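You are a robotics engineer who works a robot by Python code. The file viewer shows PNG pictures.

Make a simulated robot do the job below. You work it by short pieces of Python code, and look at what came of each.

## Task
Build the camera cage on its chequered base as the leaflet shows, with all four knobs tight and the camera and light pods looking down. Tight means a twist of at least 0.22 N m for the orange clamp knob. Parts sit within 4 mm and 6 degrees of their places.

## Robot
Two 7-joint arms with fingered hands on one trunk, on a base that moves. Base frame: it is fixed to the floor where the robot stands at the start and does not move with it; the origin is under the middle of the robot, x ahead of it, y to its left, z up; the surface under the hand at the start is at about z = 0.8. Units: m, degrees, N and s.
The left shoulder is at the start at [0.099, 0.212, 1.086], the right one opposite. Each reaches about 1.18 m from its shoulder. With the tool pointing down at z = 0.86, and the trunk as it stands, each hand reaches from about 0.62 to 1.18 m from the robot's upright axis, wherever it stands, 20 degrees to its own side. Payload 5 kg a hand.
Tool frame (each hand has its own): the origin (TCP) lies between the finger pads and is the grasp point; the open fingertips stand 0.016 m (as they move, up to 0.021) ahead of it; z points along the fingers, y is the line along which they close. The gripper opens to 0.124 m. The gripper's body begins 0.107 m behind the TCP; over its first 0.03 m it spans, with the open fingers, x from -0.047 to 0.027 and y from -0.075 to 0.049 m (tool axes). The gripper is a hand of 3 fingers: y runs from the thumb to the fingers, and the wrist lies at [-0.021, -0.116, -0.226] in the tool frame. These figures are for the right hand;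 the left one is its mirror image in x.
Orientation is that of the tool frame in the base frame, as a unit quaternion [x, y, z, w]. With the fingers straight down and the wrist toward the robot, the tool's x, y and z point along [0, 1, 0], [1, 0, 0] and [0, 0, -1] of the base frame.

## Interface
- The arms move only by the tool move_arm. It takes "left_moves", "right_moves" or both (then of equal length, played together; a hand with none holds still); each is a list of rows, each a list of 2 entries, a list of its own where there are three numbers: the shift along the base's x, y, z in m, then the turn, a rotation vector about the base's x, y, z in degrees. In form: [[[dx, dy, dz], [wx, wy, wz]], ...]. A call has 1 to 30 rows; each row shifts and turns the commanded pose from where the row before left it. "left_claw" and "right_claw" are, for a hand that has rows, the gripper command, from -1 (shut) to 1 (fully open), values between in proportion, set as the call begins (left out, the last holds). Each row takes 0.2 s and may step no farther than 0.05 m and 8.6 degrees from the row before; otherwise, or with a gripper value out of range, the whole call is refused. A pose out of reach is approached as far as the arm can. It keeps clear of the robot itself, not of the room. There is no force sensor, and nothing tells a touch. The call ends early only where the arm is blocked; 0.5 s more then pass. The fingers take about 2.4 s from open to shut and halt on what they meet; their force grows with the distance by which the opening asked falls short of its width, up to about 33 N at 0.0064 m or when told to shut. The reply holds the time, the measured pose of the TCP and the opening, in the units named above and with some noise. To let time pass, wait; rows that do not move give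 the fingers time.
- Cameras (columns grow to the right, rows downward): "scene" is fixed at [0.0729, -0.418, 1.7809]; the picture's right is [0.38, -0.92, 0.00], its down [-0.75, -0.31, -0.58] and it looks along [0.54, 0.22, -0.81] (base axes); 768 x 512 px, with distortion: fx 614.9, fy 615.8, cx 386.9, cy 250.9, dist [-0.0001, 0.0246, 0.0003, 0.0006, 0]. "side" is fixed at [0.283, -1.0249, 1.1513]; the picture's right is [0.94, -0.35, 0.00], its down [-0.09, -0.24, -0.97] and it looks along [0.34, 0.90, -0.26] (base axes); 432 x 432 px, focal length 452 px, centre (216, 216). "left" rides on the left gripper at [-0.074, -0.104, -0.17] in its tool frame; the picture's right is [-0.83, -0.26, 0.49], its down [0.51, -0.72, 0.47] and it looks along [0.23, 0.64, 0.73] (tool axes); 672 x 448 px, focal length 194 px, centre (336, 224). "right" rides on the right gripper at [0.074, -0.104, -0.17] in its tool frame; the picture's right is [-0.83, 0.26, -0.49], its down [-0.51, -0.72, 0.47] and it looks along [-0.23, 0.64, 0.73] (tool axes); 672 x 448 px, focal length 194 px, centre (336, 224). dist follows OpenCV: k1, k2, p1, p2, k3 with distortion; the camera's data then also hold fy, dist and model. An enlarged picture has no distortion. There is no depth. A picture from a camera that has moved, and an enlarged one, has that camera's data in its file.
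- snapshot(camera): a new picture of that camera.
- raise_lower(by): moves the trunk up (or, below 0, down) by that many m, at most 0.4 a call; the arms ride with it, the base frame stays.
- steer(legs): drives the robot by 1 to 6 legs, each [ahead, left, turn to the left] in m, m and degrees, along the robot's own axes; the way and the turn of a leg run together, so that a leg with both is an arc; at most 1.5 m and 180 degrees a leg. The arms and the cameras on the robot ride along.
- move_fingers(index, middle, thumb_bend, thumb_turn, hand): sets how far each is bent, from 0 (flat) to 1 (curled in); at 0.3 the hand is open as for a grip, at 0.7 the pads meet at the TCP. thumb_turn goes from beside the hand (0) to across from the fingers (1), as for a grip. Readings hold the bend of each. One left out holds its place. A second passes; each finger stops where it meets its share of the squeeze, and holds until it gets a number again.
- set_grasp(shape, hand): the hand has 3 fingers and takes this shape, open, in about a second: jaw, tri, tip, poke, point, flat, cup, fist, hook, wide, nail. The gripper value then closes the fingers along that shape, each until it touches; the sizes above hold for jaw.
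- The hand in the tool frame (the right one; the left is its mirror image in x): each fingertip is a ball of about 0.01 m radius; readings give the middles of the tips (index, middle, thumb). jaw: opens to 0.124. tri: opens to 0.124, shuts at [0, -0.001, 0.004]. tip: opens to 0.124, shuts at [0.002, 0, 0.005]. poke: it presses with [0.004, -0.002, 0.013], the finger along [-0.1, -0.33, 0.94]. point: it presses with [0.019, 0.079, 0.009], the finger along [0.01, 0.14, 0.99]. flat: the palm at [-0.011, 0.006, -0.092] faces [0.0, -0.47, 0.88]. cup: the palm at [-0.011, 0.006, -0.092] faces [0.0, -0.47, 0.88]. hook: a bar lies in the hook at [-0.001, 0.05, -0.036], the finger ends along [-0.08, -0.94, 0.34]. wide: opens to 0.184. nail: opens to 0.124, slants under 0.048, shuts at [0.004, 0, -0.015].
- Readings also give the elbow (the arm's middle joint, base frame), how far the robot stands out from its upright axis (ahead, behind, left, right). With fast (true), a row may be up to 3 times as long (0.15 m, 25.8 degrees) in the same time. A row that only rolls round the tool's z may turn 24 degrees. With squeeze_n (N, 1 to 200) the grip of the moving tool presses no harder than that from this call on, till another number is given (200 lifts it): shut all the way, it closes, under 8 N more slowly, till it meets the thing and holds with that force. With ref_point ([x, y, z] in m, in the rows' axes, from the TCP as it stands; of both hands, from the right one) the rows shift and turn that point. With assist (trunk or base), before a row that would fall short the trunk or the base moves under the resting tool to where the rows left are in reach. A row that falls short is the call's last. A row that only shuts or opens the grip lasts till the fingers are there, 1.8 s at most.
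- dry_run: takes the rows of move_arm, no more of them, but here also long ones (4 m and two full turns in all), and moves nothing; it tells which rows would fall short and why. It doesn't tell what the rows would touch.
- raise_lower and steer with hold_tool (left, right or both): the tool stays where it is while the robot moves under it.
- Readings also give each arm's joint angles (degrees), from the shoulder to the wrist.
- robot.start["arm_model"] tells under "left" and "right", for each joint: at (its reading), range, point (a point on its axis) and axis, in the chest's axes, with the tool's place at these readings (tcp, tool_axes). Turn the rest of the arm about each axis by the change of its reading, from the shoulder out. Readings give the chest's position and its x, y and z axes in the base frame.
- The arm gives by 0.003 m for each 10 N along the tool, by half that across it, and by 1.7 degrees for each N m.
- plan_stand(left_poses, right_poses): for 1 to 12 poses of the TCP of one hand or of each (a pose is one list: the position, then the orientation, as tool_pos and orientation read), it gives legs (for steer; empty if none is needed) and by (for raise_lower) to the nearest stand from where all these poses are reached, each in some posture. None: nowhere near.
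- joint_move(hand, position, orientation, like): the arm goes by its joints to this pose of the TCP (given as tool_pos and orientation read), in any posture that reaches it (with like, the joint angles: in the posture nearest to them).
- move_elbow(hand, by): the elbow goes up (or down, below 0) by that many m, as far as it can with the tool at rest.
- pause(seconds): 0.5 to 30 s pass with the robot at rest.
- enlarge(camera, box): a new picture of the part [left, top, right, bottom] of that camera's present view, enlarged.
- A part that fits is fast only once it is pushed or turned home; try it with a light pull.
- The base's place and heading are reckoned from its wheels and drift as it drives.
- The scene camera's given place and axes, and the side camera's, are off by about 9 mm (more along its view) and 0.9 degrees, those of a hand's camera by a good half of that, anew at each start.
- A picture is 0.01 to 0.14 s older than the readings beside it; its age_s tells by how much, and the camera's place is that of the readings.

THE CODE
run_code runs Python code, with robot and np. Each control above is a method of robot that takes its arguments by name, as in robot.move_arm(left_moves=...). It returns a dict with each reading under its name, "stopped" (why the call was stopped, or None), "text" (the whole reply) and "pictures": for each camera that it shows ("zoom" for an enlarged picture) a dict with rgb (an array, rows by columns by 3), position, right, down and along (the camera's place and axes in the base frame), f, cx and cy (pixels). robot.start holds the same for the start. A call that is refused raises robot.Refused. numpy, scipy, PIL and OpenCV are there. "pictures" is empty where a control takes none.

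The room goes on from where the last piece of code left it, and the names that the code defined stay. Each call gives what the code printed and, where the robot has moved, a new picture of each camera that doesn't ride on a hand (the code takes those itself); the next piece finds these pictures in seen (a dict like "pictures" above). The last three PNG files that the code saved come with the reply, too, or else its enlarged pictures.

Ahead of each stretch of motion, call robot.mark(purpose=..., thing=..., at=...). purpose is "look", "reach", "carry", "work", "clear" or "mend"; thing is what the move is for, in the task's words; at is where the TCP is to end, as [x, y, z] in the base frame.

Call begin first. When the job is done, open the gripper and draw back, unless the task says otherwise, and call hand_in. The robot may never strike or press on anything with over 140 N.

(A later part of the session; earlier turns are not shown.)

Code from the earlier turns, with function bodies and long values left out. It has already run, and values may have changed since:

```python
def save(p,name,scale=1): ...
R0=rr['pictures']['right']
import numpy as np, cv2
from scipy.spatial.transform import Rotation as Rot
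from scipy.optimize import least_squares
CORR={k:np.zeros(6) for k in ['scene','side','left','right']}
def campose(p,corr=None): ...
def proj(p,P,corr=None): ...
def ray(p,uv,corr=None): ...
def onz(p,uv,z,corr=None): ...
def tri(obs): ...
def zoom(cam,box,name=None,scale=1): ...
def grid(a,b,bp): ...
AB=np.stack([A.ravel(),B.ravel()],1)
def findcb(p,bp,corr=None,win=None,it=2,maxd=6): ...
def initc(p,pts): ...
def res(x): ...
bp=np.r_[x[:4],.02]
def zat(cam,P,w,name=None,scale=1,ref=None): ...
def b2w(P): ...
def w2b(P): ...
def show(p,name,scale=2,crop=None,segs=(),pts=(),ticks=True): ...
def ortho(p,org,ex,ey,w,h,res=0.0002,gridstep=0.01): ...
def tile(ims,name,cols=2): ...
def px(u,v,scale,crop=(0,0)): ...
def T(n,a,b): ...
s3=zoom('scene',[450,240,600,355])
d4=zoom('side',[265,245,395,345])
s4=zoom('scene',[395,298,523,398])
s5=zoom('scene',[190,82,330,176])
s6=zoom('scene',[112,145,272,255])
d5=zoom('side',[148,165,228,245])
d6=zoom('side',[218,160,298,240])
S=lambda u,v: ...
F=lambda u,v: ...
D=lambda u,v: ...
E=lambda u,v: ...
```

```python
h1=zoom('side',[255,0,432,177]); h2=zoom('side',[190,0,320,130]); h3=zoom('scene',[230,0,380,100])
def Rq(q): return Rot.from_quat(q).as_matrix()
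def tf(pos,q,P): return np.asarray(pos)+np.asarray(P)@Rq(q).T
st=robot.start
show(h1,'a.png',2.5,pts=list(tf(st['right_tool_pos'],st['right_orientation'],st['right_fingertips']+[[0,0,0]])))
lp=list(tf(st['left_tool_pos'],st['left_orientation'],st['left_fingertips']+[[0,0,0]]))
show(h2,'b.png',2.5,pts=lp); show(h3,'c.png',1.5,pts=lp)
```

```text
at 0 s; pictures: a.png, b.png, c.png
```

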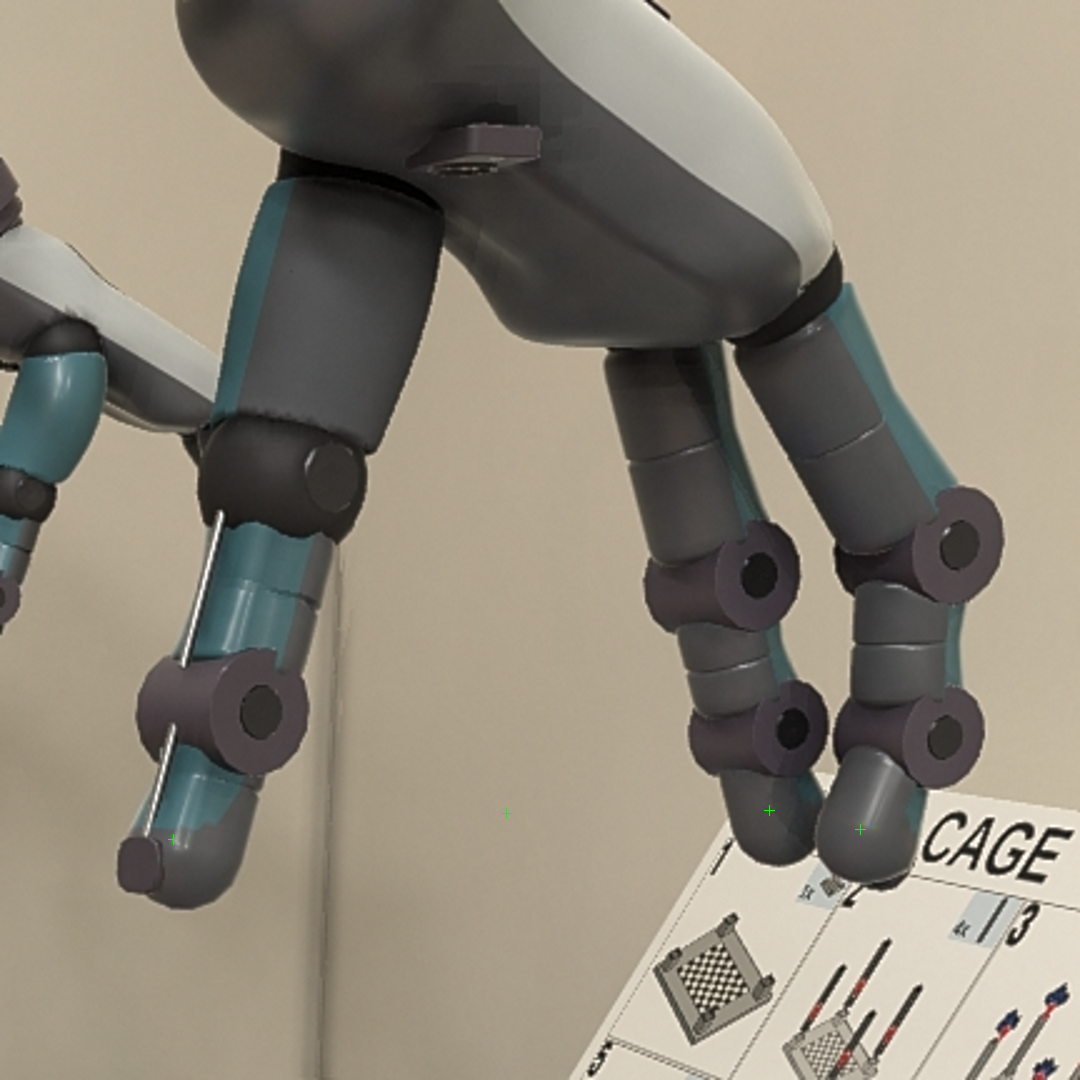

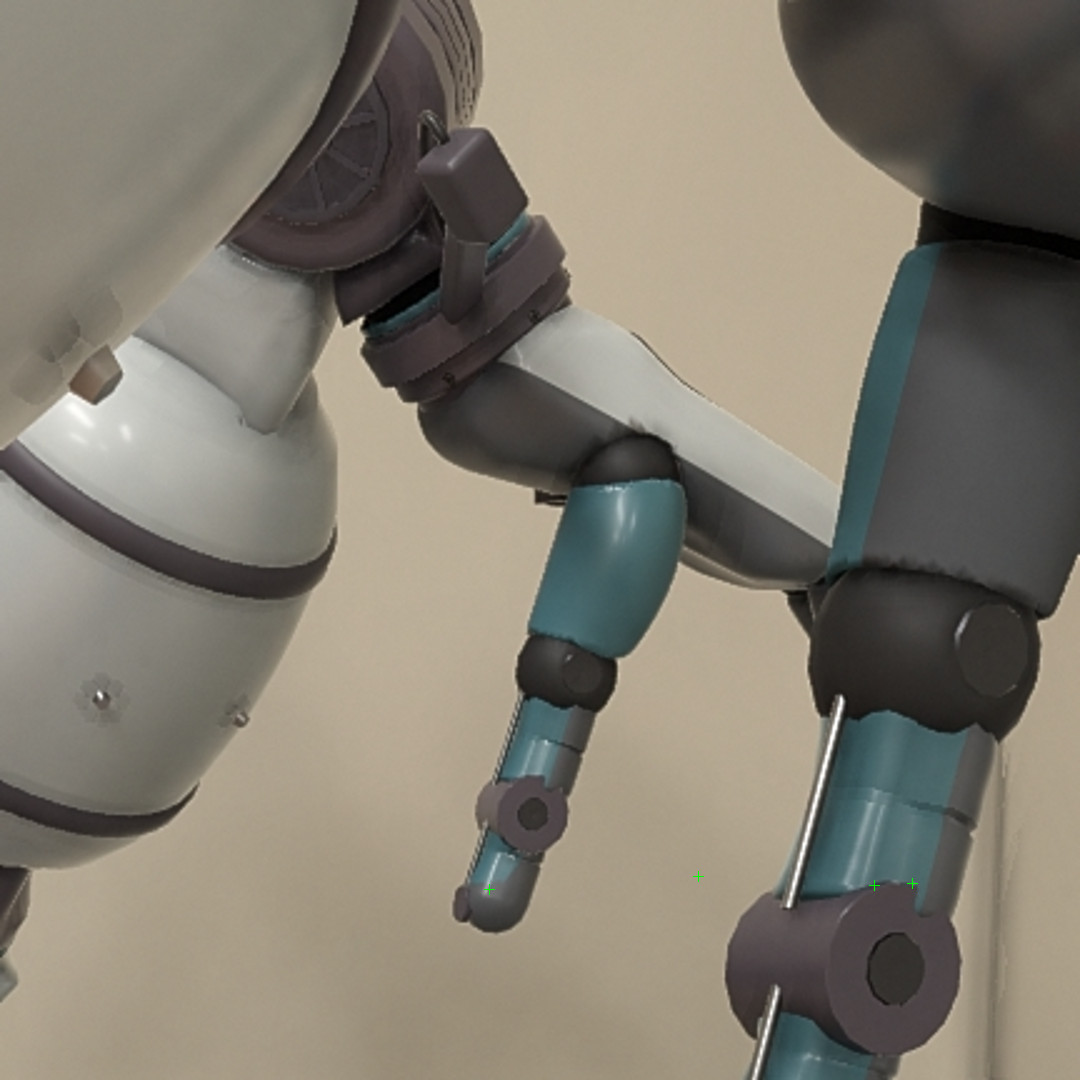

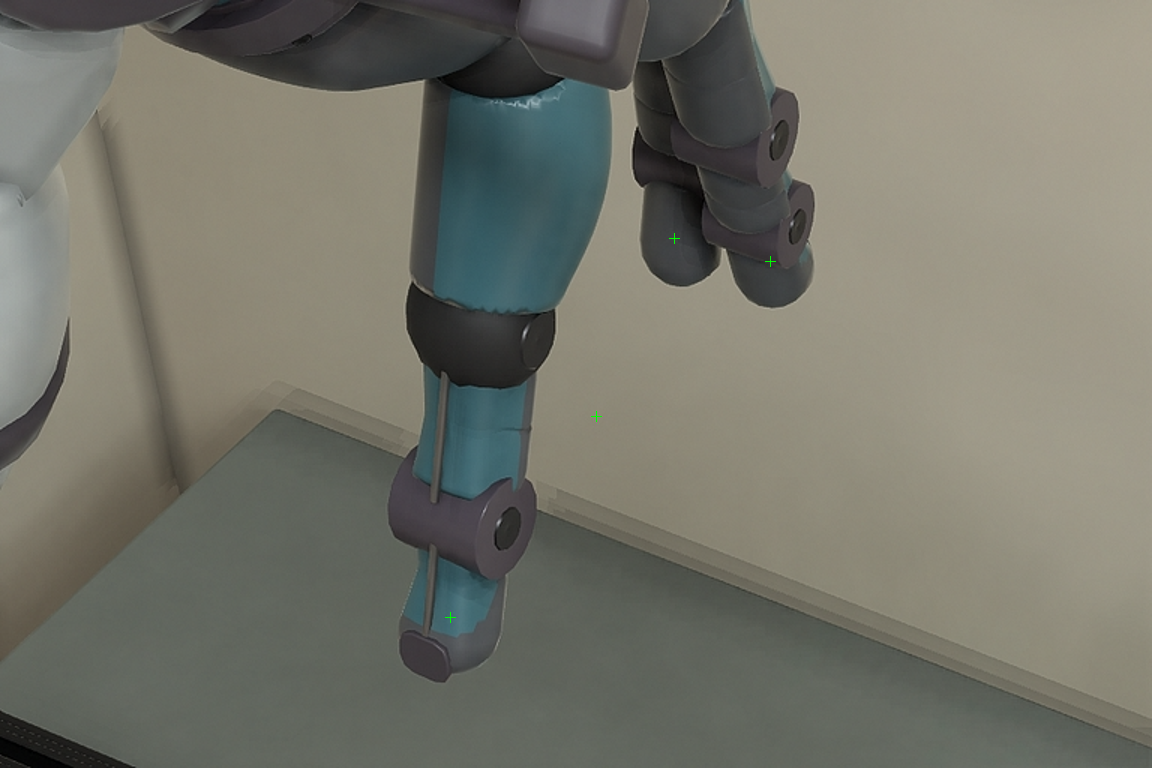

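```python
AM=robot.start['arm_model']
def chestT(r): return np.array(r['chest axes'],float).T, np.array(r['chest position'],float)
CH=chestT(robot.start)
print(CH)
class Arm:
    def __init__(s,h):
        m=AM[h]; s.h=h; s.at=np.radians(m['at']); s.lo,s.hi=np.radians(np.array(m['range'])).T
        s.pt=np.array(m['point']); s.ax=np.array(m['axis']); s.ax/=np.linalg.norm(s.ax,axis=1)[:,None]
        s.tcp=np.array(m['tcp']); s.R0=np.array(m['tool_axes']).T
        s.K=[np.array([[0,-a[2],a[1]],[a[2],0,-a[0]],[-a[1],a[0],0]]) for a in s.ax]
    def fk(s,q,ch=None,full=False):
        Rc,pc=ch or CH
        R=Rc.copy(); t=pc.copy(); P=[];Ax=[]
        for i in range(7):
            P.append(R@s.pt[i]+t); Ax.append(R@s.ax[i])
            d=q[i]-s.at[i]; K=s.K[i]; Ri=np.eye(3)+np.sin(d)*K+(1-np.cos(d))*K@K
            t=t+R@(s.pt[i]-Ri@s.pt[i]); R=R@Ri
        p=R@s.tcp+t; Rt=R@s.R0
        return (p,Rt,np.array(P),np.array(Ax)) if full else (p,Rt)
    def ik(s,p,R,q0,ch=None,n=100,center=0.0,margin=0.0):
        q=np.array(q0,float); lo=s.lo+margin; hi=s.hi-margin
        for _ in range(n):
            pp,Rt,P,Ax=s.fk(q,ch,True)
            e=np.r_[p-pp,.3*Rot.from_matrix(R@Rt.T).as_rotvec()]
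            J=np.vstack([np.cross(Ax,pp-P).T,.3*Ax.T])
            act=np.ones(7)
            for _2 in range(3):
                Ja=J*act; Ji=Ja.T@np.linalg.inv(Ja@Ja.T+1e-5*np.eye(6)); dq=Ji@e
                if center:
                    u=(2*q-s.lo-s.hi)/(s.hi-s.lo); g=-u**5
                    dq=dq+center*(np.diag(act)-Ji@Ja)@g
                bad=((q<=lo+1e-9)&(dq<0))|((q>=hi-1e-9)&(dq>0))
                if not bad.any(): break
                act[bad]=0
            m=np.abs(dq).max()
            if m>.25: dq*=.25/m
            q=np.clip(q+dq,lo,hi)
            if np.linalg.norm(e)<1e-5 and m<1e-3: break
        pp,Rt=s.fk(q,ch)
        return q,np.linalg.norm(np.r_[p-pp,.3*Rot.from_matrix(R@Rt.T).as_rotvec()])
    def marg(s,q): return np.degrees(np.minimum(q-s.lo,s.hi-q).min())
ARM={'left':Arm('left'),'right':Arm('right')}
for h in ARM:
    p,R,P,Ax=ARM[h].fk(np.radians(st[h+'_joint angles']),full=True); print(p,'\n',R,'\n',P,'\n',Ax); print('in tool',(P-p)@R,Ax@R)
```

```text
(array([[ 0.8074,  0.    ,  0.59  ],
       [ 0.    ,  1.    ,  0.    ],
       [-0.59  ,  0.    ,  0.8074]]), array([ 0.0833, -0.0005,  1.0967]))
[0.8446 0.0467 1.1055] 
 [[ 0.0013  0.9999 -0.0021]
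 [ 1.     -0.0012  0.0007]
 [ 0.0008 -0.0021 -0.9999]] 
 [[0.0994 0.1274 1.0849]
 [0.0994 0.2112 1.0849]
 [0.2343 0.2479 1.0522]
 [0.561  0.3132 1.0027]
 [0.6381 0.2404 1.1029]
 [0.7293 0.0681 1.3312]
 [0.7623 0.0681 1.2872]] 
 [[ 0.     -1.      0.    ]
 [ 0.2362  0.      0.9717]
 [-0.9395 -0.2554  0.2283]
 [ 0.0632 -0.7841 -0.6174]
 [-0.3039  0.5741 -0.7603]
 [-0.5077 -0.7729 -0.3808]
 [-0.6002  0.0001  0.7999]]
in tool [[ 0.0798 -0.7451  0.0222]
 [ 0.1636 -0.7452  0.0222]
 [ 0.2004 -0.6104  0.0547]
 [ 0.266  -0.2837  0.1036]
 [ 0.1935 -0.2067  0.0032]
 [ 0.0214 -0.1157 -0.2255]
 [ 0.0214 -0.0827 -0.1815]] [[-1.      0.0012 -0.0007]
 [ 0.0011  0.2342 -0.9721]
 [-0.2564 -0.9396 -0.2265]
 [-0.7845  0.0654  0.6166]
 [ 0.5731 -0.303   0.7613]
 [-0.7738 -0.5059  0.3812]
 [-0.     -0.6018 -0.7986]]
[ 0.6084 -0.569   1.0962] 
 [[-0.0002  1.      0.0022]
 [ 1.      0.0002 -0.0014]
 [-0.0015  0.0022 -1.    ]] 
 [[ 0.0994 -0.1285  1.0849]
 [ 0.0994 -0.2122  1.0849]
 [ 0.0995 -0.3557  1.0799]
 [ 0.1298 -0.691   1.0875]
 [ 0.2524 -0.682   1.1657]
 [ 0.4922 -0.5901  1.3215]
 [ 0.5254 -0.5902  1.2777]] 
 [[ 0.     -1.      0.    ]
 [-1.      0.     -0.0008]
 [ 0.0001 -0.9994 -0.035 ]
 [-0.5365 -0.0296  0.8434]
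 [ 0.7984  0.3059  0.5186]
 [ 0.244  -0.9518  0.186 ]
 [ 0.6036 -0.0011 -0.7973]]
in tool [[ 0.4407 -0.5089  0.0096]
 [ 0.357  -0.5089  0.0097]
 [ 0.2135 -0.509   0.0149]
 [-0.1218 -0.4787  0.0079]
 [-0.1129 -0.3559 -0.0701]
 [-0.0214 -0.1157 -0.2255]
 [-0.0214 -0.0827 -0.1816]] [[-1.     -0.0002  0.0014]
 [ 0.0002 -1.     -0.0014]
 [-0.9993 -0.0002  0.0364]
 [-0.0307 -0.5347 -0.8445]
 [ 0.305   0.7996 -0.5173]
 [-0.9521  0.2442 -0.1841]
 [-0.      0.6019  0.7986]]
at 0 s; pictures: none, as the robot has not moved
```

```python
def Rz(d): return Rot.from_euler('z',d,degrees=True).as_matrix()
def Rx(d): return Rot.from_euler('x',d,degrees=True).as_matrix()
def Ry(d): return Rot.from_euler('y',d,degrees=True).as_matrix()
RD=np.array([[0,1,0],[1,0,0],[0,0,-1.]]).T
BY=np.degrees(bp[3])
rng=np.random.default_rng(0)
def best(h,p,R,ch=None,n=10,q0=None):
    a=ARM[h]; out=[]
    seeds=[np.radians(x) for x in ([36,88,32,109,87,-86,18],[36,88,-32,109,-87,-86,-18],[40,50,0,100,0,-60,0],[60,60,-40,100,60,-70,0],[60,60,40,100,-60,-70,0])]
    for k in range(n):
        q=seeds[k] if k<len(seeds) else a.lo+(a.hi-a.lo)*rng.uniform(.2,.8,7)
        q,e=a.ik(np.asarray(p,float),R,q,ch,n=80,center=.3)
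        if e<2e-3:
            P=a.fk(q,ch,True)[2]; out.append((a.marg(q),np.round(np.degrees(q)).astype(int),np.round(P[3],2)))
    out.sort(key=lambda o:-o[0])
    return out[0] if out else None
def chest(dz,pitch,x=0.083): return Ry(pitch),np.array([x,0,1.0967+dz])
poses=[]
for n,x,y in [('b0',.583,.23),('b3',.732,.213),('b6',.88,.195)]:
    poses.append((n,'left',[x,y,.828],Rz(BY)@Rx(20)@RD))
for n,x,y in [('FR',.1,-.14),('NR',-.1,-.14),('FL',.1,.14),('NL',-.1,.14)]:
    poses.append(('post'+n,'left',b2w([x,y,.15]),Rz(BY)@Rx(-70)@RD))
for n,x,y in [('FR',.1,-.14),('NR',-.1,-.14),('FL',.1,.14),('NL',-.1,.14)]:
    for yw in (0,90): poses.append(('top%s%d'%(n,yw),'right',b2w([x,y,.24]),Rz(BY+yw)@RD))
for n,x,y in [('R',0,-.14),('L',0,.14)]: poses.append(('rail'+n,'left',b2w([x,y,.22]),Rz(BY-90)@RD))
for n,x,y in [('N',-.1,0),('F',.1,0)]: poses.append(('rail'+n,'left',b2w([x,y,.22]),Rz(BY)@RD))
for yw in (-45,0,90): poses.append(('c2 %d'%yw,'right',[.515,-.375,.85],Rz(yw)@RD))
for n,h,p,R in poses:
    print(n,[ (lambda b:None if b is None else (int(b[0]),b[1].tolist()))(best(h,p,R,ch,n=6)) for ch in (CH,chest(.25,10,.02))])
print(robot.plan_stand(left_poses=[list(p)+list(Rot.from_matrix(R).as_quat()) for n,h,p,R in poses if h=='left'][:12],right_poses=[list(p)+list(Rot.from_matrix(R).as_quat()) for n,h,p,R in poses if h=='right'][:12])['text'])
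```

```text
b0 [(1, [117, 62, -87, 143, 43, -95, 64]), (22, [40, 50, -60, 121, 9, -82, 49])]
b3 [(22, [115, 52, -82, 121, 43, -89, 54]), (39, [52, 40, -62, 101, 16, -76, 43])]
b6 [(32, [114, 40, -78, 97, 42, -83, 42]), (47, [59, 26, -57, 74, 17, -67, 30])]
postFR [(33, [83, 19, -44, 110, 49, -51, 82]), (43, [58, 24, -69, 87, -121, 15, -110])]
postNR [(5, [68, 20, -42, 138, 34, -65, 94]), (28, [24, 23, -45, 116, 38, -34, 67])]
postFL [(35, [73, 39, -24, 109, 83, -53, 54]), (47, [35, 24, -19, 85, 88, -51, 18])]
postNL [(7, [54, 63, -17, 137, 84, -37, 67]), (30, [77, 64, -105, 114, -121, -12, -98])]
topFR0 [(21, [134, 54, -74, 115, 69, -93, 64]), (33, [77, 51, -69, 110, 45, -81, 64])]
topFR90 [(26, [121, 51, -59, 93, 112, -88, -36]), (39, [75, 47, -59, 87, 100, -76, -50])]
topNR0 [(3, [11, 124, 52, 141, 88, -73, 86]), (4, [83, 62, -82, 139, 43, -88, 84])]
topNR90 [(19, [-14, 112, 71, 124, 130, -65, -31]), (23, [62, 63, -53, 121, 96, -69, -33])]
topFL0 [(20, [141, 22, -85, 100, 68, -94, 82]), (31, [94, 21, -90, 95, 47, -83, 83])]
topFL90 [(33, [125, 24, -63, 85, 100, -81, -21]), (44, [80, 22, -66, 78, 89, -70, -35])]
topNL0 [(14, [150, 22, -86, 123, 81, -100, 106]), (22, [104, 21, -102, 121, 52, -91, 110])]
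topNL90 [(28, [124, 30, -62, 116, 98, -78, 5]), (32, [78, 32, -72, 112, 80, -66, -8])]
railR [(36, [124, 15, -66, 96, 101, -78, -16]), (38, [79, 15, -72, 89, 88, -68, -30])]
railL [(29, [120, 42, -60, 102, 113, -86, -34]), (40, [75, 41, -65, 95, 100, -75, -50])]
railN [(12, [144, 31, -81, 131, 76, -96, 92]), (16, [93, 31, -95, 128, 43, -87, 92])]
railF [(25, [136, 25, -80, 104, 67, -89, 70]), (37, [87, 24, -84, 98, 44, -78, 69])]
c2 -45 [None, (16, [4, 9, 9, 127, -13, -93, 36])]
c2 0 [(0, [-3, 78, 43, 144, 60, -73, 48]), (18, [-4, 52, -3, 126, 30, -64, 33])]
c2 90 [(23, [25, 114, -6, 121, -35, 52, 95]), (40, [25, 65, -30, 103, 99, -70, -74])]
legs: []
by: 0.1
at 0 s; pictures: scene, side
```

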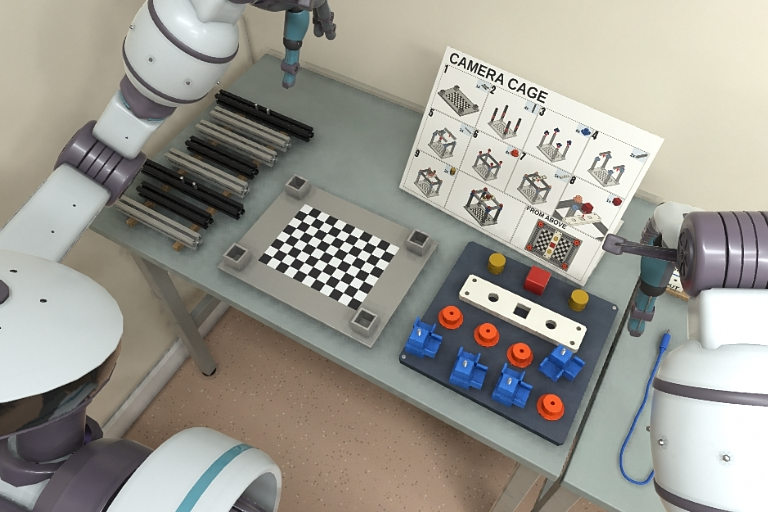

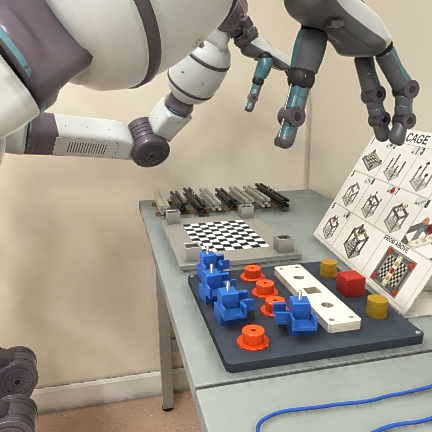

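```python
robot.mark(purpose='reach',thing='first post',at=[0.8445,0.0469,1.1076])
r=robot.raise_lower(by=0.25,hold_tool='left'); print(r['text'])
```

```text
t: 4.4
left_tool_pos: [0.8434, 0.049, 1.1071]
left_orientation: [0.707, 0.708, 0.0, -0.001]
left_grip_width: 0.1236
left_shape: jaw
left_bend: [0.3, 0.3, 0.3, 0.97]
left_fingertips: [[-0.0091, 0.0709, 0.0037], [0.0163, 0.0721, 0.005], [-0.0005, -0.0717, 0.0018]]
left_joint angles: [76.2, 19.9, -45.6, 89.0, 30.4, -92.4, 41.8]
left_elbow: [0.4492, 0.3516, 1.1363]
right_tool_pos: [0.6076, -0.5679, 1.3451]
right_orientation: [0.708, 0.707, 0.0, -0.001]
right_grip_width: 0.1234
right_shape: jaw
right_bend: [0.3, 0.3, 0.3, 0.97]
right_fingertips: [[0.0093, 0.0709, 0.0034], [-0.0164, 0.0718, 0.0051], [0.0005, -0.0726, 0.0015]]
right_joint angles: [16.4, 104.7, 14.8, 101.7, 98.0, -66.1, 16.6]
right_elbow: [0.0689, -0.6719, 1.4701]
trunk travel left (down, up): [-0.525, 0.038]
robot x, y, heading: [0.0017, 0.0003, -0.1]
stands out: [0.94, 0.26, 0.444, 0.754]
chest position: [0.0176, -0.0004, 1.3454]
chest axes: [[0.9631, 0.0001, -0.2693], [-0.0001, 1.0, 0.0001], [0.2693, 0.0, 0.9631]]
at 4 s; pictures: scene, side
```

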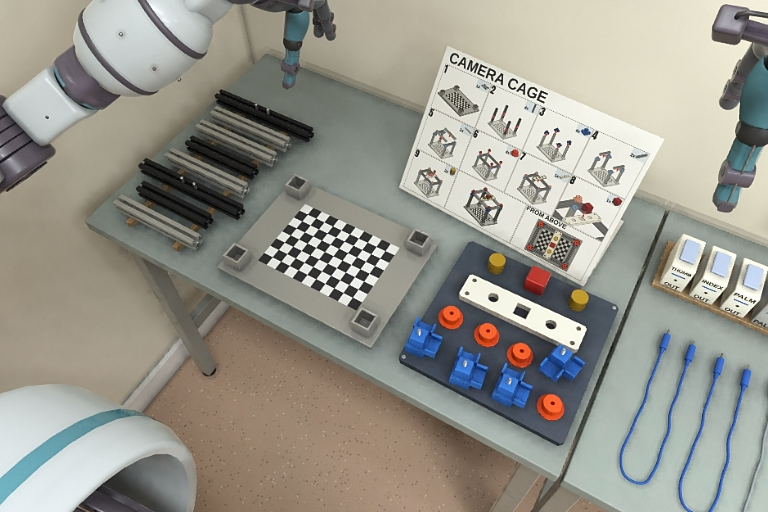

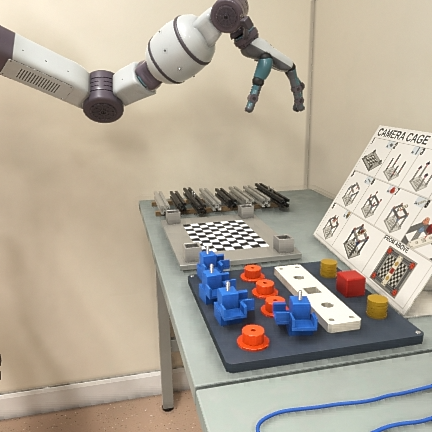

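```python
CH=chestT(r); LAST=r
SC=dict(seen['scene']); SC['cam']='scene'; SD=dict(seen['side']); SD['cam']='side'
print('floor/left wall',onz(SC,[143,409],0),onz(SC,[197,345],0),onz(SD,[100,408],0),onz(SD,[10,418],0))
print('table corners',onz(SC,[86,221],.8),onz(SC,[268,53],.8),onz(SC,[556,473],.8),onz(SC,[665,208],.8))
print('leaflet',tri([(SC,[447,46]),(SD,[380,126])]),tri([(SC,[400,186]),(SD,[313,235])]),onz(SC,[587,283],.8))
print('leaflet tr',tri([(SC,[663,139]),(R0,[615/1.7,248/1.7])]))
s6=zoom('scene',[105,145,265,255])
yb=np.array([-np.sin(bp[3]),np.cos(bp[3]),0]); xb=np.array([np.cos(bp[3]),np.sin(bp[3]),0]); zb=np.array([0,0,1.])
ortho(s6,[.66,.27,.837],-yb,xb,.3,.22,.00025).save('a.png'); ortho(s5,[.86,.245,.837],-yb,xb,.3,.2,.00025).save('b.png')
```

```text
floor/left wall [ 0.4176  0.51   -0.    ] [0.6607 0.4766 0.    ] [0.3635 0.4854 0.    ] [0.0479 0.5521 0.    ]
table corners [0.5475 0.4315 0.8   ] [1.1605 0.3532 0.8   ] [ 0.4253 -0.5625  0.8   ] [ 1.0328 -0.6431  0.8   ]
leaflet (array([ 1.0214, -0.1512,  1.0598]), [0.0003320201614543039, 0.00033202016145479564]) (array([ 0.8747, -0.119 ,  0.8014]), [0.0020969363223018998, 0.002096936322301991]) [ 0.7906 -0.5336  0.8   ]
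leaflet tr (array([ 0.9185, -0.5587,  1.0674]), [0.00019306831015985398, 0.00019306831015987076])
at 4 s; pictures: a.png, b.png
```

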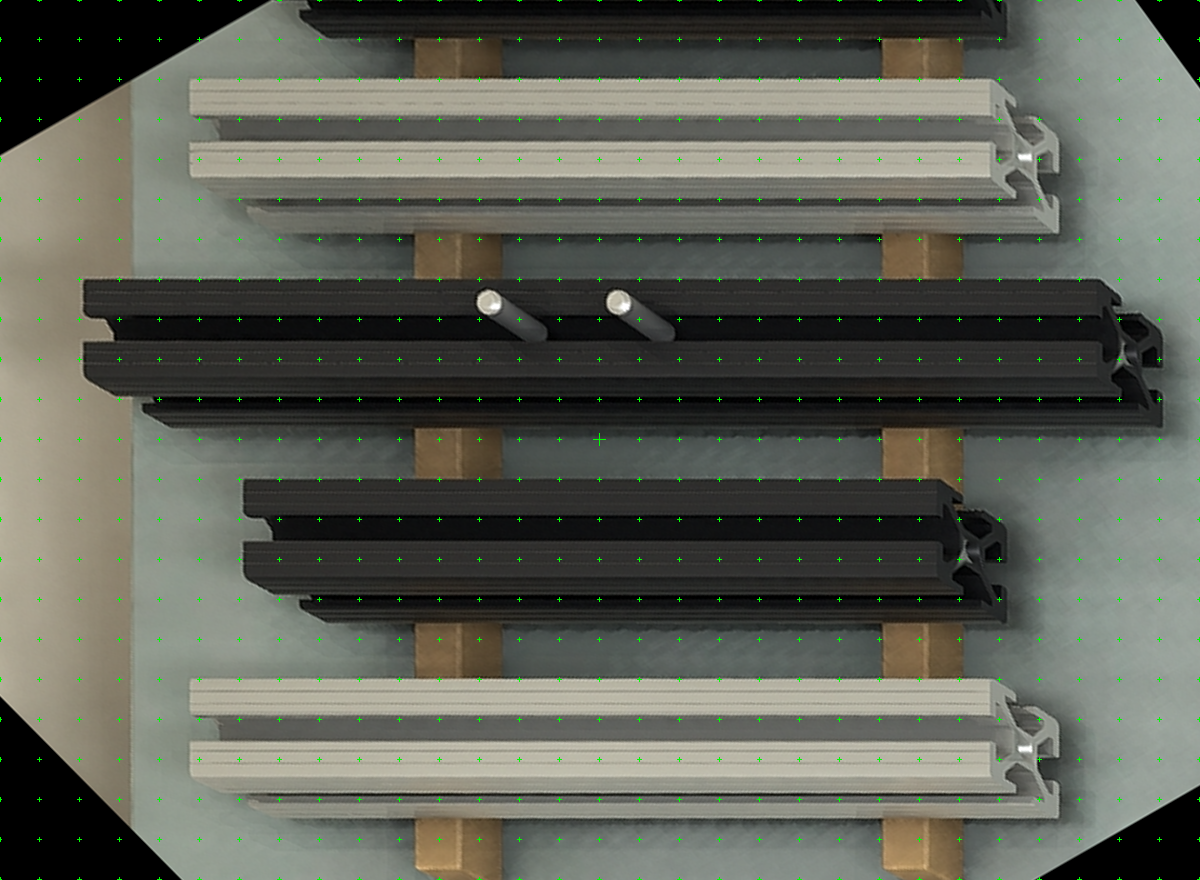

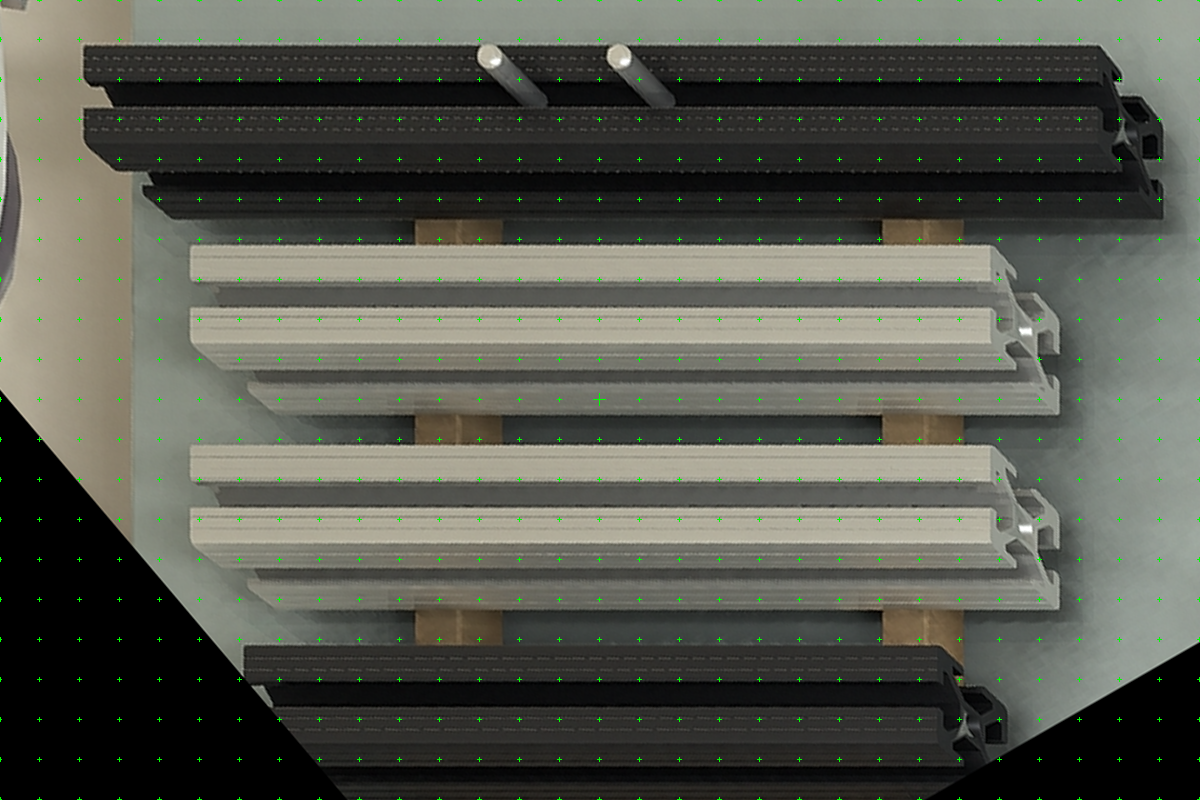

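```python
print(w2b([.66,.27,.837]),w2b([.86,.245,.837]))
print('wall',w2b(onz(SC,[143,409],0)),w2b(onz(SD,[10,418],0)), 'table',w2b([0.5475,0.4315,.8]),w2b([1.16,.353,.8]),w2b([.4253,-.5625,.8]))
for i in range(4):
    q=robot.snapshot(camera='left'); p=q['pictures']['left']; print(p['position'],p['right'],p['along'],p['age_s'])
print(q.keys(),q['text'])
d=robot.dry_run(left_moves=[[[0.03,0.15,-0.2],[20,0,-7]]]); print(d.keys(),d['text'])
```

```text
[-0.0374  0.3282  0.024 ] [0.1641 0.3283 0.024 ]
wall [-0.3079  0.5361 -0.813 ] [-0.6799  0.5318 -0.813 ] table [-0.1692  0.4744 -0.013 ] [ 0.4483  0.4729 -0.013 ] [-0.1665 -0.5271 -0.013 ]
[ 0.7413 -0.0252  1.2772] [-0.2642 -0.8303 -0.4907] [ 0.6394  0.2302 -0.7336] 0.037
[ 0.7413 -0.0252  1.2772] [-0.2642 -0.8303 -0.4907] [ 0.6394  0.2302 -0.7336] 0.037
[ 0.7413 -0.0252  1.2772] [-0.2642 -0.8303 -0.4907] [ 0.6394  0.2302 -0.7336] 0.037
[ 0.7413 -0.0252  1.2772] [-0.2642 -0.8303 -0.4907] [ 0.6394  0.2302 -0.7336] 0.037
dict_keys(['stopped', 'text', 'taken', 'pictures']) taken
dict_keys(['stopped', 'text', 'every row is in reach', 'left fingertips at the last pose, as now bent (base frame)', 'pictures']) every row is in reach
left fingertips at the last pose, as now bent (base frame): [[0.944, 0.182, 0.899], [0.948, 0.206, 0.907], [0.803, 0.207, 0.907]]
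at 4 s; pictures: scene, side
```

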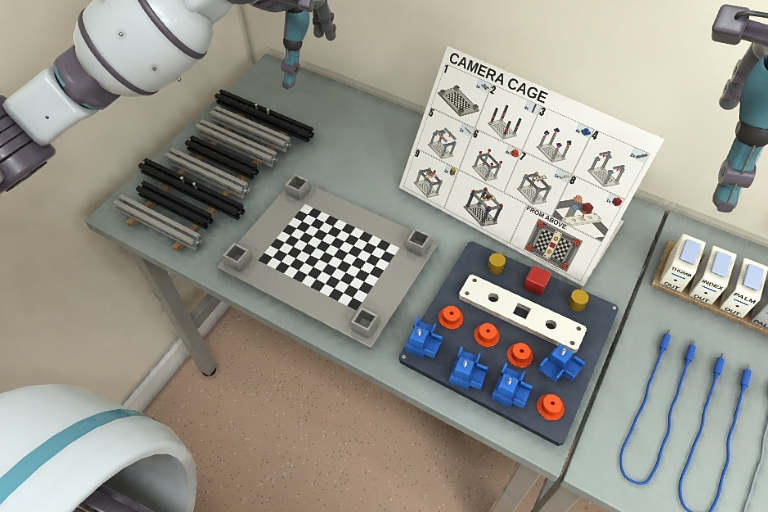

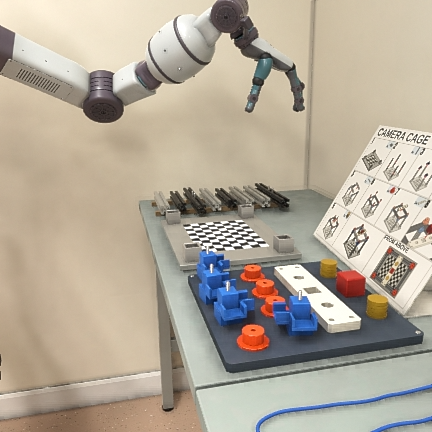

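```python
CMD={h:[np.array(LAST[h+'_tool_pos'],float),Rq(LAST[h+'_orientation'])] for h in('left','right')}
LOG=[]
def rv(R): return Rot.from_matrix(R).as_rotvec()
def ang(R): return np.degrees(np.linalg.norm(rv(R)))
def plan(p0,R0,wps,v=0.04,w=8.0,smooth=1.5):
    """wps: (p,R[,v]); gives poses at each row"""
    ts=[0.];Ps=[np.array(p0,float)];Rs=[R0]
    for wp in wps:
        p=Ps[-1] if wp[0] is None else np.array(wp[0],float); R=Rs[-1] if wp[1] is None else wp[1]; vv=wp[2] if len(wp)>2 else v
        n=max(np.linalg.norm(p-Ps[-1])/vv,ang(R@Rs[-1].T)/w,1e-3)
        if len(wp)>3: n=max(n,wp[3])
        ts.append(ts[-1]+n);Ps.append(p);Rs.append(R)
    N=int(np.ceil(ts[-1]+smooth-1e-6)); ts=np.array(ts)*((N-smooth)/ts[-1]) if N>smooth else np.array(ts)
    from scipy.spatial.transform import Slerp
    sl=Slerp(ts,Rot.from_matrix(np.array(Rs))); Ps=np.array(Ps); out=[]
    for k in range(1,N+1):
        t=np.clip(k-np.linspace(0,smooth,15),0,ts[-1])
        out.append((np.array([np.interp(t,ts,Ps[:,i]).mean() for i in range(3)]),sl(t).mean().as_matrix()))
    out[-1]=(Ps[-1],Rs[-1])
    return out
def torows(p,R,path):
    rows=[]
    for pp,RR in path:
        rows.append([(pp-p).tolist(),np.degrees(rv(RR@R.T)).tolist()]); p,R=pp,RR
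    return rows
def preview(h,path,q=None,center=0.0,verbose=True,every=3):
    a=ARM[h]; q=np.radians(LAST[h+'_joint angles']) if q is None else q
    for k,(p,R) in enumerate(path):
        q,e=a.ik(p,R,q,CH,n=12,center=center); P=a.fk(q,CH,True)[2]
        if verbose and (k%every==0 or k==len(path)-1): print(k,np.round(np.degrees(q)).astype(int),'e%.3f'%e,'elb',np.round(w2b(P[3]),2),'wr',np.round(w2b(P[5]),2))
    return q
def brief(r,h):
    p=np.array(r[h+'_tool_pos']); R=Rq(r[h+'_orientation'])
    print(h,'t',r['t'],'stop',r['stopped'],'pos_b',w2b(p),'dev',np.round((p-CMD[h][0])*1000,1),np.round(np.degrees(rv(R@CMD[h][1].T)),1),'w',r[h+'_grip_width'],'q',r[h+'_joint angles'],'elb_b',np.round(w2b(r[h+'_elbow']),3))
def upd(r):
    global LAST,CH
    LAST=r; CH=chestT(r)
def run(paths,claws={},squeeze=None,check=True,quiet=False,**kw):
    n=max(len(p) for p in paths.values())
    for h in paths: paths[h]=list(paths[h])+[paths[h][-1]]*(n-len(paths[h]))
    nch=(n+29)//30; size=(n+nch-1)//nch
    for c in range(nch):
        args={h+'_moves':torows(*CMD[h],paths[h][c*size:(c+1)*size]) for h in paths}
        if check:
            d=robot.dry_run(**args)
            if 'every row is in reach' not in d['text']: print('DRY',d['text']); raise RuntimeError('dry run')
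        if c==0:
            for h in claws: args[h+'_claw']=float(claws[h])
            if squeeze: args['squeeze_n']=squeeze
        r=robot.move_arm(**args,**kw); upd(r)
        for h in paths:
            CMD[h]=list(paths[h][min((c+1)*size,n)-1]); LOG.append((h,CMD[h][0].copy(),CMD[h][1].copy(),{k:v for k,v in r.items() if k!='pictures'}))
            if not quiet or r['stopped']: brief(r,h)
        if r['stopped']: print(r['text']); raise RuntimeError('stopped')
    return r
def go(h,wps,claw=None,squeeze=None,v=0.04,w=8.0,smooth=1.5,**kw):
    return run({h:plan(*CMD[h],wps,v,w,smooth)},{} if claw is None else {h:claw},squeeze,**kw)
def grip(h,claw,squeeze=None,**kw):
    return run({h:[tuple(CMD[h])]},{h:claw},squeeze,check=False,**kw)
def cw(width): return width/0.062-1
def RB(R): return Rz(np.degrees(bp[3]))@R
TILT=20
Rpick=RB(Rx(TILT)@RD); Rput=RB(Rx(TILT-90)@RD); RputA=RB(Rz(90)@Rx(TILT-90)@RD)
p1=plan(*CMD['left'],[(b2w([.19,.295,.07]),Rpick)]); q=preview('left',p1)
p2=plan(b2w([.19,.295,.015]),Rpick,[(b2w([.19,.295,.08]),Rpick),(b2w([.13,.08,.22]),RB(Rx(-30)@RD)),(b2w([.1,-.14,.19]),Rput)]); q2=preview('left',p2,q)
for S_ in ([.1,.14,.14],[-.1,.14,.14],[-.1,-.14,.14]):
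    print(S_); preview('left',plan(*p2[-1],[(b2w(S_),Rput)]),q2,every=100); preview('left',plan(*p2[-1],[(b2w(S_),RputA)]),q2,every=100)
```

```text
0 [ 76  21 -46  89  30 -92  41] e0.000 elb [-0.26  0.39  0.32] wr [0.06 0.14 0.51]
3 [ 72  25 -50  86  27 -84  35] e0.000 elb [-0.29  0.42  0.3 ] wr [0.06 0.18 0.42]
6 [ 69  28 -54  81  22 -75  30] e0.000 elb [-0.31  0.43  0.28] wr [0.07 0.22 0.33]
8 [ 67  28 -56  78  20 -71  28] e0.000 elb [-0.32  0.44  0.27] wr [0.07 0.24 0.29]
0 [ 66  27 -56  74  18 -68  29] e0.000 elb [-0.33  0.43  0.26] wr [0.07 0.24 0.25]
3 [ 67  29 -51  83  28 -73  30] e0.000 elb [-0.33  0.44  0.27] wr [0.06 0.23 0.34]
6 [ 64  27 -43  91  40 -73  37] e0.000 elb [-0.33  0.43  0.25] wr [0.03 0.22 0.39]
9 [ 59  23 -36  95  48 -68  45] e0.000 elb [-0.35  0.4   0.22] wr [0.01 0.2  0.39]
12 [ 50  15 -33  94  51 -55  48] e0.000 elb [-0.37  0.33  0.16] wr [-0.    0.14  0.31]
15 [ 45   8 -33  90  57 -43  45] e0.000 elb [-0.4   0.27  0.12] wr [-0.02  0.08  0.25]
[0.1, 0.14, 0.14]
0 [ 45   9 -33  90  58 -43  44] e0.000 elb [-0.4   0.28  0.12] wr [-0.02  0.09  0.24]
8 [ 41  25 -21  84  90 -49  17] e0.000 elb [-0.45  0.41  0.15] wr [-0.02  0.36  0.2 ]
0 [ 43   8 -32  92  53 -42  48] e0.000 elb [-0.41  0.27  0.12] wr [-0.03  0.08  0.25]
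12 [ 21 -23  -8 100 -71 -48 125] e0.000 elb [-0.55  0.01  0.09] wr [-0.12  0.02  0.2 ]
[-0.1, 0.14, 0.14]
0 [ 44   9 -33  92  57 -43  45] e0.000 elb [-0.41  0.28  0.12] wr [-0.02  0.09  0.25]
10 [ 17  38 -15 113  88 -42  25] e0.000 elb [-0.64  0.48  0.14] wr [-0.22  0.36  0.2 ]
0 [ 43   8 -32  93  52 -42  48] e0.000 elb [-0.41  0.27  0.12] wr [-0.03  0.08  0.25]
12 [ -6 -23 -16 124 -73 -44 123] e0.000 elb [-0.75 -0.02  0.11] wr [-0.32  0.02  0.2 ]
[-0.1, -0.14, 0.14]
0 [ 43   8 -33  92  56 -43  45] e0.000 elb [-0.41  0.27  0.12] wr [-0.03  0.08  0.24]
6 [ 22  14 -34 115  44 -42  51] e0.000 elb [-0.58  0.3   0.06] wr [-0.22  0.08  0.2 ]
0 [ 43   7 -33  93  51 -42  49] e0.000 elb [-0.41  0.26  0.12] wr [-0.03  0.07  0.25]
12 [  4 -23 -46 100 -94 -75 145] e0.000 elb [-0.68 -0.02  0.1 ] wr [-0.32 -0.26  0.2 ]
at 4 s; pictures: none, as the robot has not moved
```

```python
CAL=[]
def snap(cam):
    p=robot.snapshot(camera=cam)['pictures'][cam]; p['cam']=cam; return p
def board_zoom(cam,ref=None):
    ref=ref or snap(cam); H,W=ref['rgb'].shape[:2]
    P=grid(AB[:,0],AB[:,1],bp); R,t=campose(ref); fr=((P-t)@R)[:,2]>0.03
    uv=proj(ref,P[fr]); m=(uv[:,0]>0)&(uv[:,0]<W)&(uv[:,1]>0)&(uv[:,1]<H)
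    if m.sum()<10: return None
    lo=np.maximum(uv[m].min(0)-8,0); hi=np.minimum(uv[m].max(0)+8,[W,H])
    z=zoom(cam,[*lo,*hi]); z['fit']=findcb(z,bp,it=3)
    z['tool']=(np.array(LAST.get(cam+'_tool_pos',[0,0,0])),LAST.get(cam+'_orientation')); z['cmd']=[a.copy() for a in CMD[cam]] if cam in CMD else None
    return z
for h in ('left','right'):
    z=board_zoom(h); print(h,z['fit']); CAL.append(z)
tgt=b2w([.1904,.295,.055])
robot.mark(purpose='reach',thing='first post',at=tgt.tolist())
r=go('left',[(b2w([.1904,.28,.12]),Rpick),(tgt,Rpick,.025)],claw=cw(.030))
print(r['text'])
```

```text
left (array([ 0.0024, -0.0139,  0.0075,  0.001 ,  0.0063,  0.0013]), 50, 0.23139341874110594)
right (array([-0.0041,  0.0055,  0.001 ,  0.0024, -0.0009, -0.0035]), 68, 1.0714248194626361e-05)
left t 7.0 stop None pos_b [0.1922 0.2928 0.0553] dev [ 1.5 -2.5  0.3] [-0.3  0.   0.2] w 0.027 q [66.6, 27.6, -55.9, 75.6, 19.6, -69.5, 28.4] elb_b [-0.323  0.43   0.272]
t: 7.0
left_tool_pos: [0.8834, 0.2062, 0.8683]
left_orientation: [0.738, 0.653, 0.128, -0.113]
left_grip_width: 0.027
left_shape: jaw
left_bend: [0.6, 0.6, 0.61, 1.0]
left_fingertips: [[-0.0079, 0.0242, 0.0051], [0.0157, 0.0245, 0.005], [-0.0004, -0.0249, 0.0042]]
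left_joint angles: [66.6, 27.6, -55.9, 75.6, 19.6, -69.5, 28.4]
left_elbow: [0.3889, 0.4062, 1.0854]
right_tool_pos: [0.6073, -0.5699, 1.3461]
right_orientation: [0.708, 0.707, 0.0, -0.001]
right_grip_width: 0.1234
right_shape: jaw
right_bend: [0.3, 0.3, 0.3, 0.97]
right_fingertips: [[0.0093, 0.0709, 0.0034], [-0.0164, 0.0718, 0.0051], [0.0005, -0.0726, 0.0015]]
right_joint angles: [15.9, 104.8, 14.7, 101.8, 97.9, -65.8, 16.6]
right_elbow: [0.0668, -0.6717, 1.473]
left joints allow a turn about the tool's z of: [100.0, -110.0]
trunk travel left (down, up): [-0.525, 0.038]
robot x, y, heading: [0.0016, 0.0003, -0.1]
stands out: [0.957, 0.26, 0.504, 0.754]
chest position: [0.0146, -0.0002, 1.346]
chest axes: [[0.9648, 0.0, -0.2629], [0.0, 1.0, 0.0001], [0.2629, -0.0001, 0.9648]]
at 7 s; pictures: scene, side, 046_zoom.png, 048_zoom.png
```

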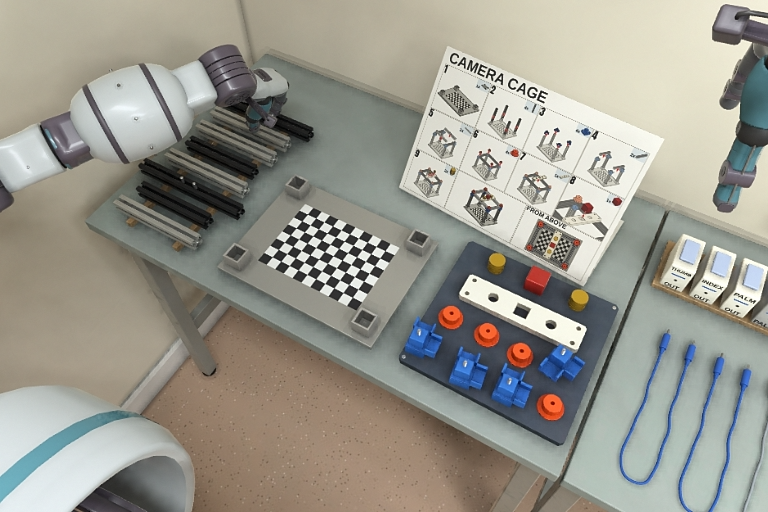

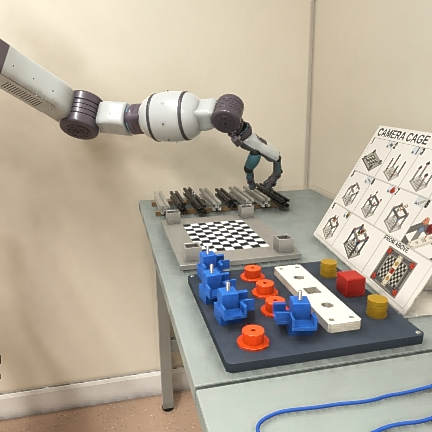

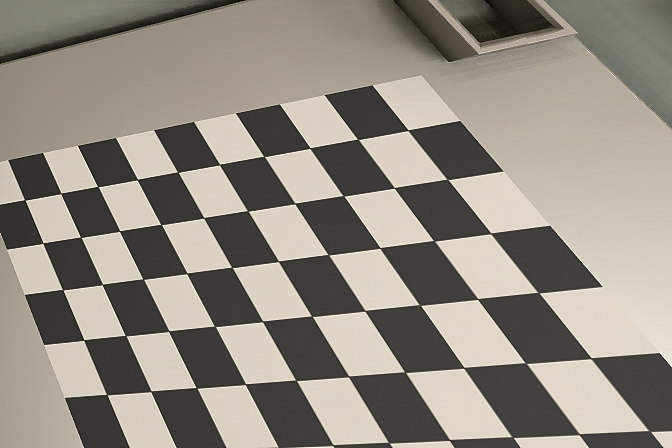

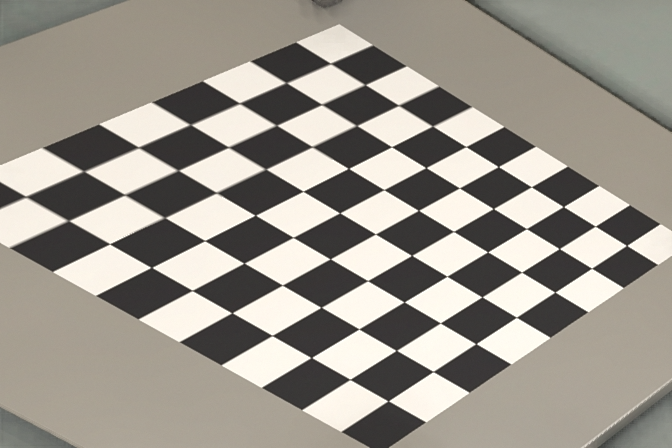

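```python
def findcb2(p,bp,corr=None):
    g=cv2.GaussianBlur(cv2.cvtColor(p['rgb'],cv2.COLOR_RGB2GRAY).astype(np.float32),(0,0),1.5); H,W=g.shape
    c=CORR[p['cam']].copy() if corr is None else corr.copy()
    a,b=np.meshgrid(np.arange(-4.875,5,.25),np.arange(-6.375,6.5,.25),indexing='ij'); a=a.ravel(); b=b.ravel()
    sg=np.where((np.floor(a+4)+np.floor(b+5.5))%2==1,1.,-1.)*((abs(a)<4)&(abs(b)<5.5))
    P=grid(a,b,bp); R,t=campose(p,c); fr=((P-t)@R)[:,2]>0.03; uv=proj(p,P[fr],c); sg=sg[fr]
    bestv=-1e9; rad=int(p['f']*0.025)
    for dx in range(-rad,rad+1,2):
        for dy in range(-rad,rad+1,2):
            u=np.round(uv+[dx,dy]).astype(int); m=(u[:,0]>=0)&(u[:,0]<W)&(u[:,1]>=0)&(u[:,1]<H)
            v=g[u[m,1],u[m,0]]; sc=((v-v.mean())*sg[m]).sum()
            if sc>bestv: bestv=sc; bd=(dx,dy)
    tg=uv+bd; c0=c.copy()
    c=least_squares(lambda c:np.r_[(proj(p,P[fr],c)-tg).ravel()/10,(c-c0)*100],c).x
    return findcb(p,bp,c,it=3)
def board_zoom(cam,ref=None):
    ref=ref or snap(cam); H,W=ref['rgb'].shape[:2]
    P=grid(AB[:,0],AB[:,1],bp); R,t=campose(ref); fr=((P-t)@R)[:,2]>0.03
    uv=proj(ref,P[fr]); m=(uv[:,0]>0)&(uv[:,0]<W)&(uv[:,1]>0)&(uv[:,1]<H)
    if m.sum()<10: return None
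    lo=np.maximum(uv[m].min(0)-8,0); hi=np.minimum(uv[m].max(0)+8,[W,H])
    z=zoom(cam,[*lo,*hi]); z['fit']=findcb2(z,bp)
    z['tool']=(np.array(LAST.get(cam+'_tool_pos',[0,0,0])),LAST.get(cam+'_orientation')); z['cmd']=[a.copy() for a in CMD[cam]] if cam in CMD else None
    return z
CAL[1]['fit']=findcb2(CAL[1],bp); print(CAL[1]['fit'])
L1=snap('left'); z=board_zoom('left',L1); print(None if z is None else z['fit'])
if z is not None and z['fit'][1]>10: CAL.append(z)
def tips(h,r=None,cmd=False):
    r=r or LAST
    p,R=CMD[h] if cmd else (np.array(r[h+'_tool_pos']),Rq(r[h+'_orientation']))
    return p+np.array(r[h+'_fingertips'])@R.T
def sphere(p,C,rad,n=24):
    R,t=campose(p); d=C-t; d/=np.linalg.norm(d); a=np.cross(d,[0,0,1.]); a/=np.linalg.norm(a); b=np.cross(d,a)
    th=np.linspace(0,2*np.pi,n+1); Q=C+rad*(np.cos(th)[:,None]*a+np.sin(th)[:,None]*b)
    return [(Q[i],Q[i+1],(0,255,0)) for i in range(0,n,2)]
def tipsegs(p,T): return sum([sphere(p,c,.01) for c in T],[])
Tp=tips('left'); c=Tp.mean(0)
a=zat('scene',c,128); b=zat('side',c,72); e=zat('left',c,200,ref=L1)
tile([show(a,None,3,crop=(230,120,530,390),segs=tipsegs(a,Tp)),show(b,None,2,segs=tipsegs(b,Tp))],'a.png'); show(e,'b.png',1.7,segs=tipsegs(e,Tp)); show(L1,'c.png',1.5)
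```

```text
(array([-0.0029,  0.0059,  0.0024,  0.0051, -0.0027, -0.0014]), 69, 0.2124374999683392)
None
at 7 s; pictures: a.png, b.png, c.png
```

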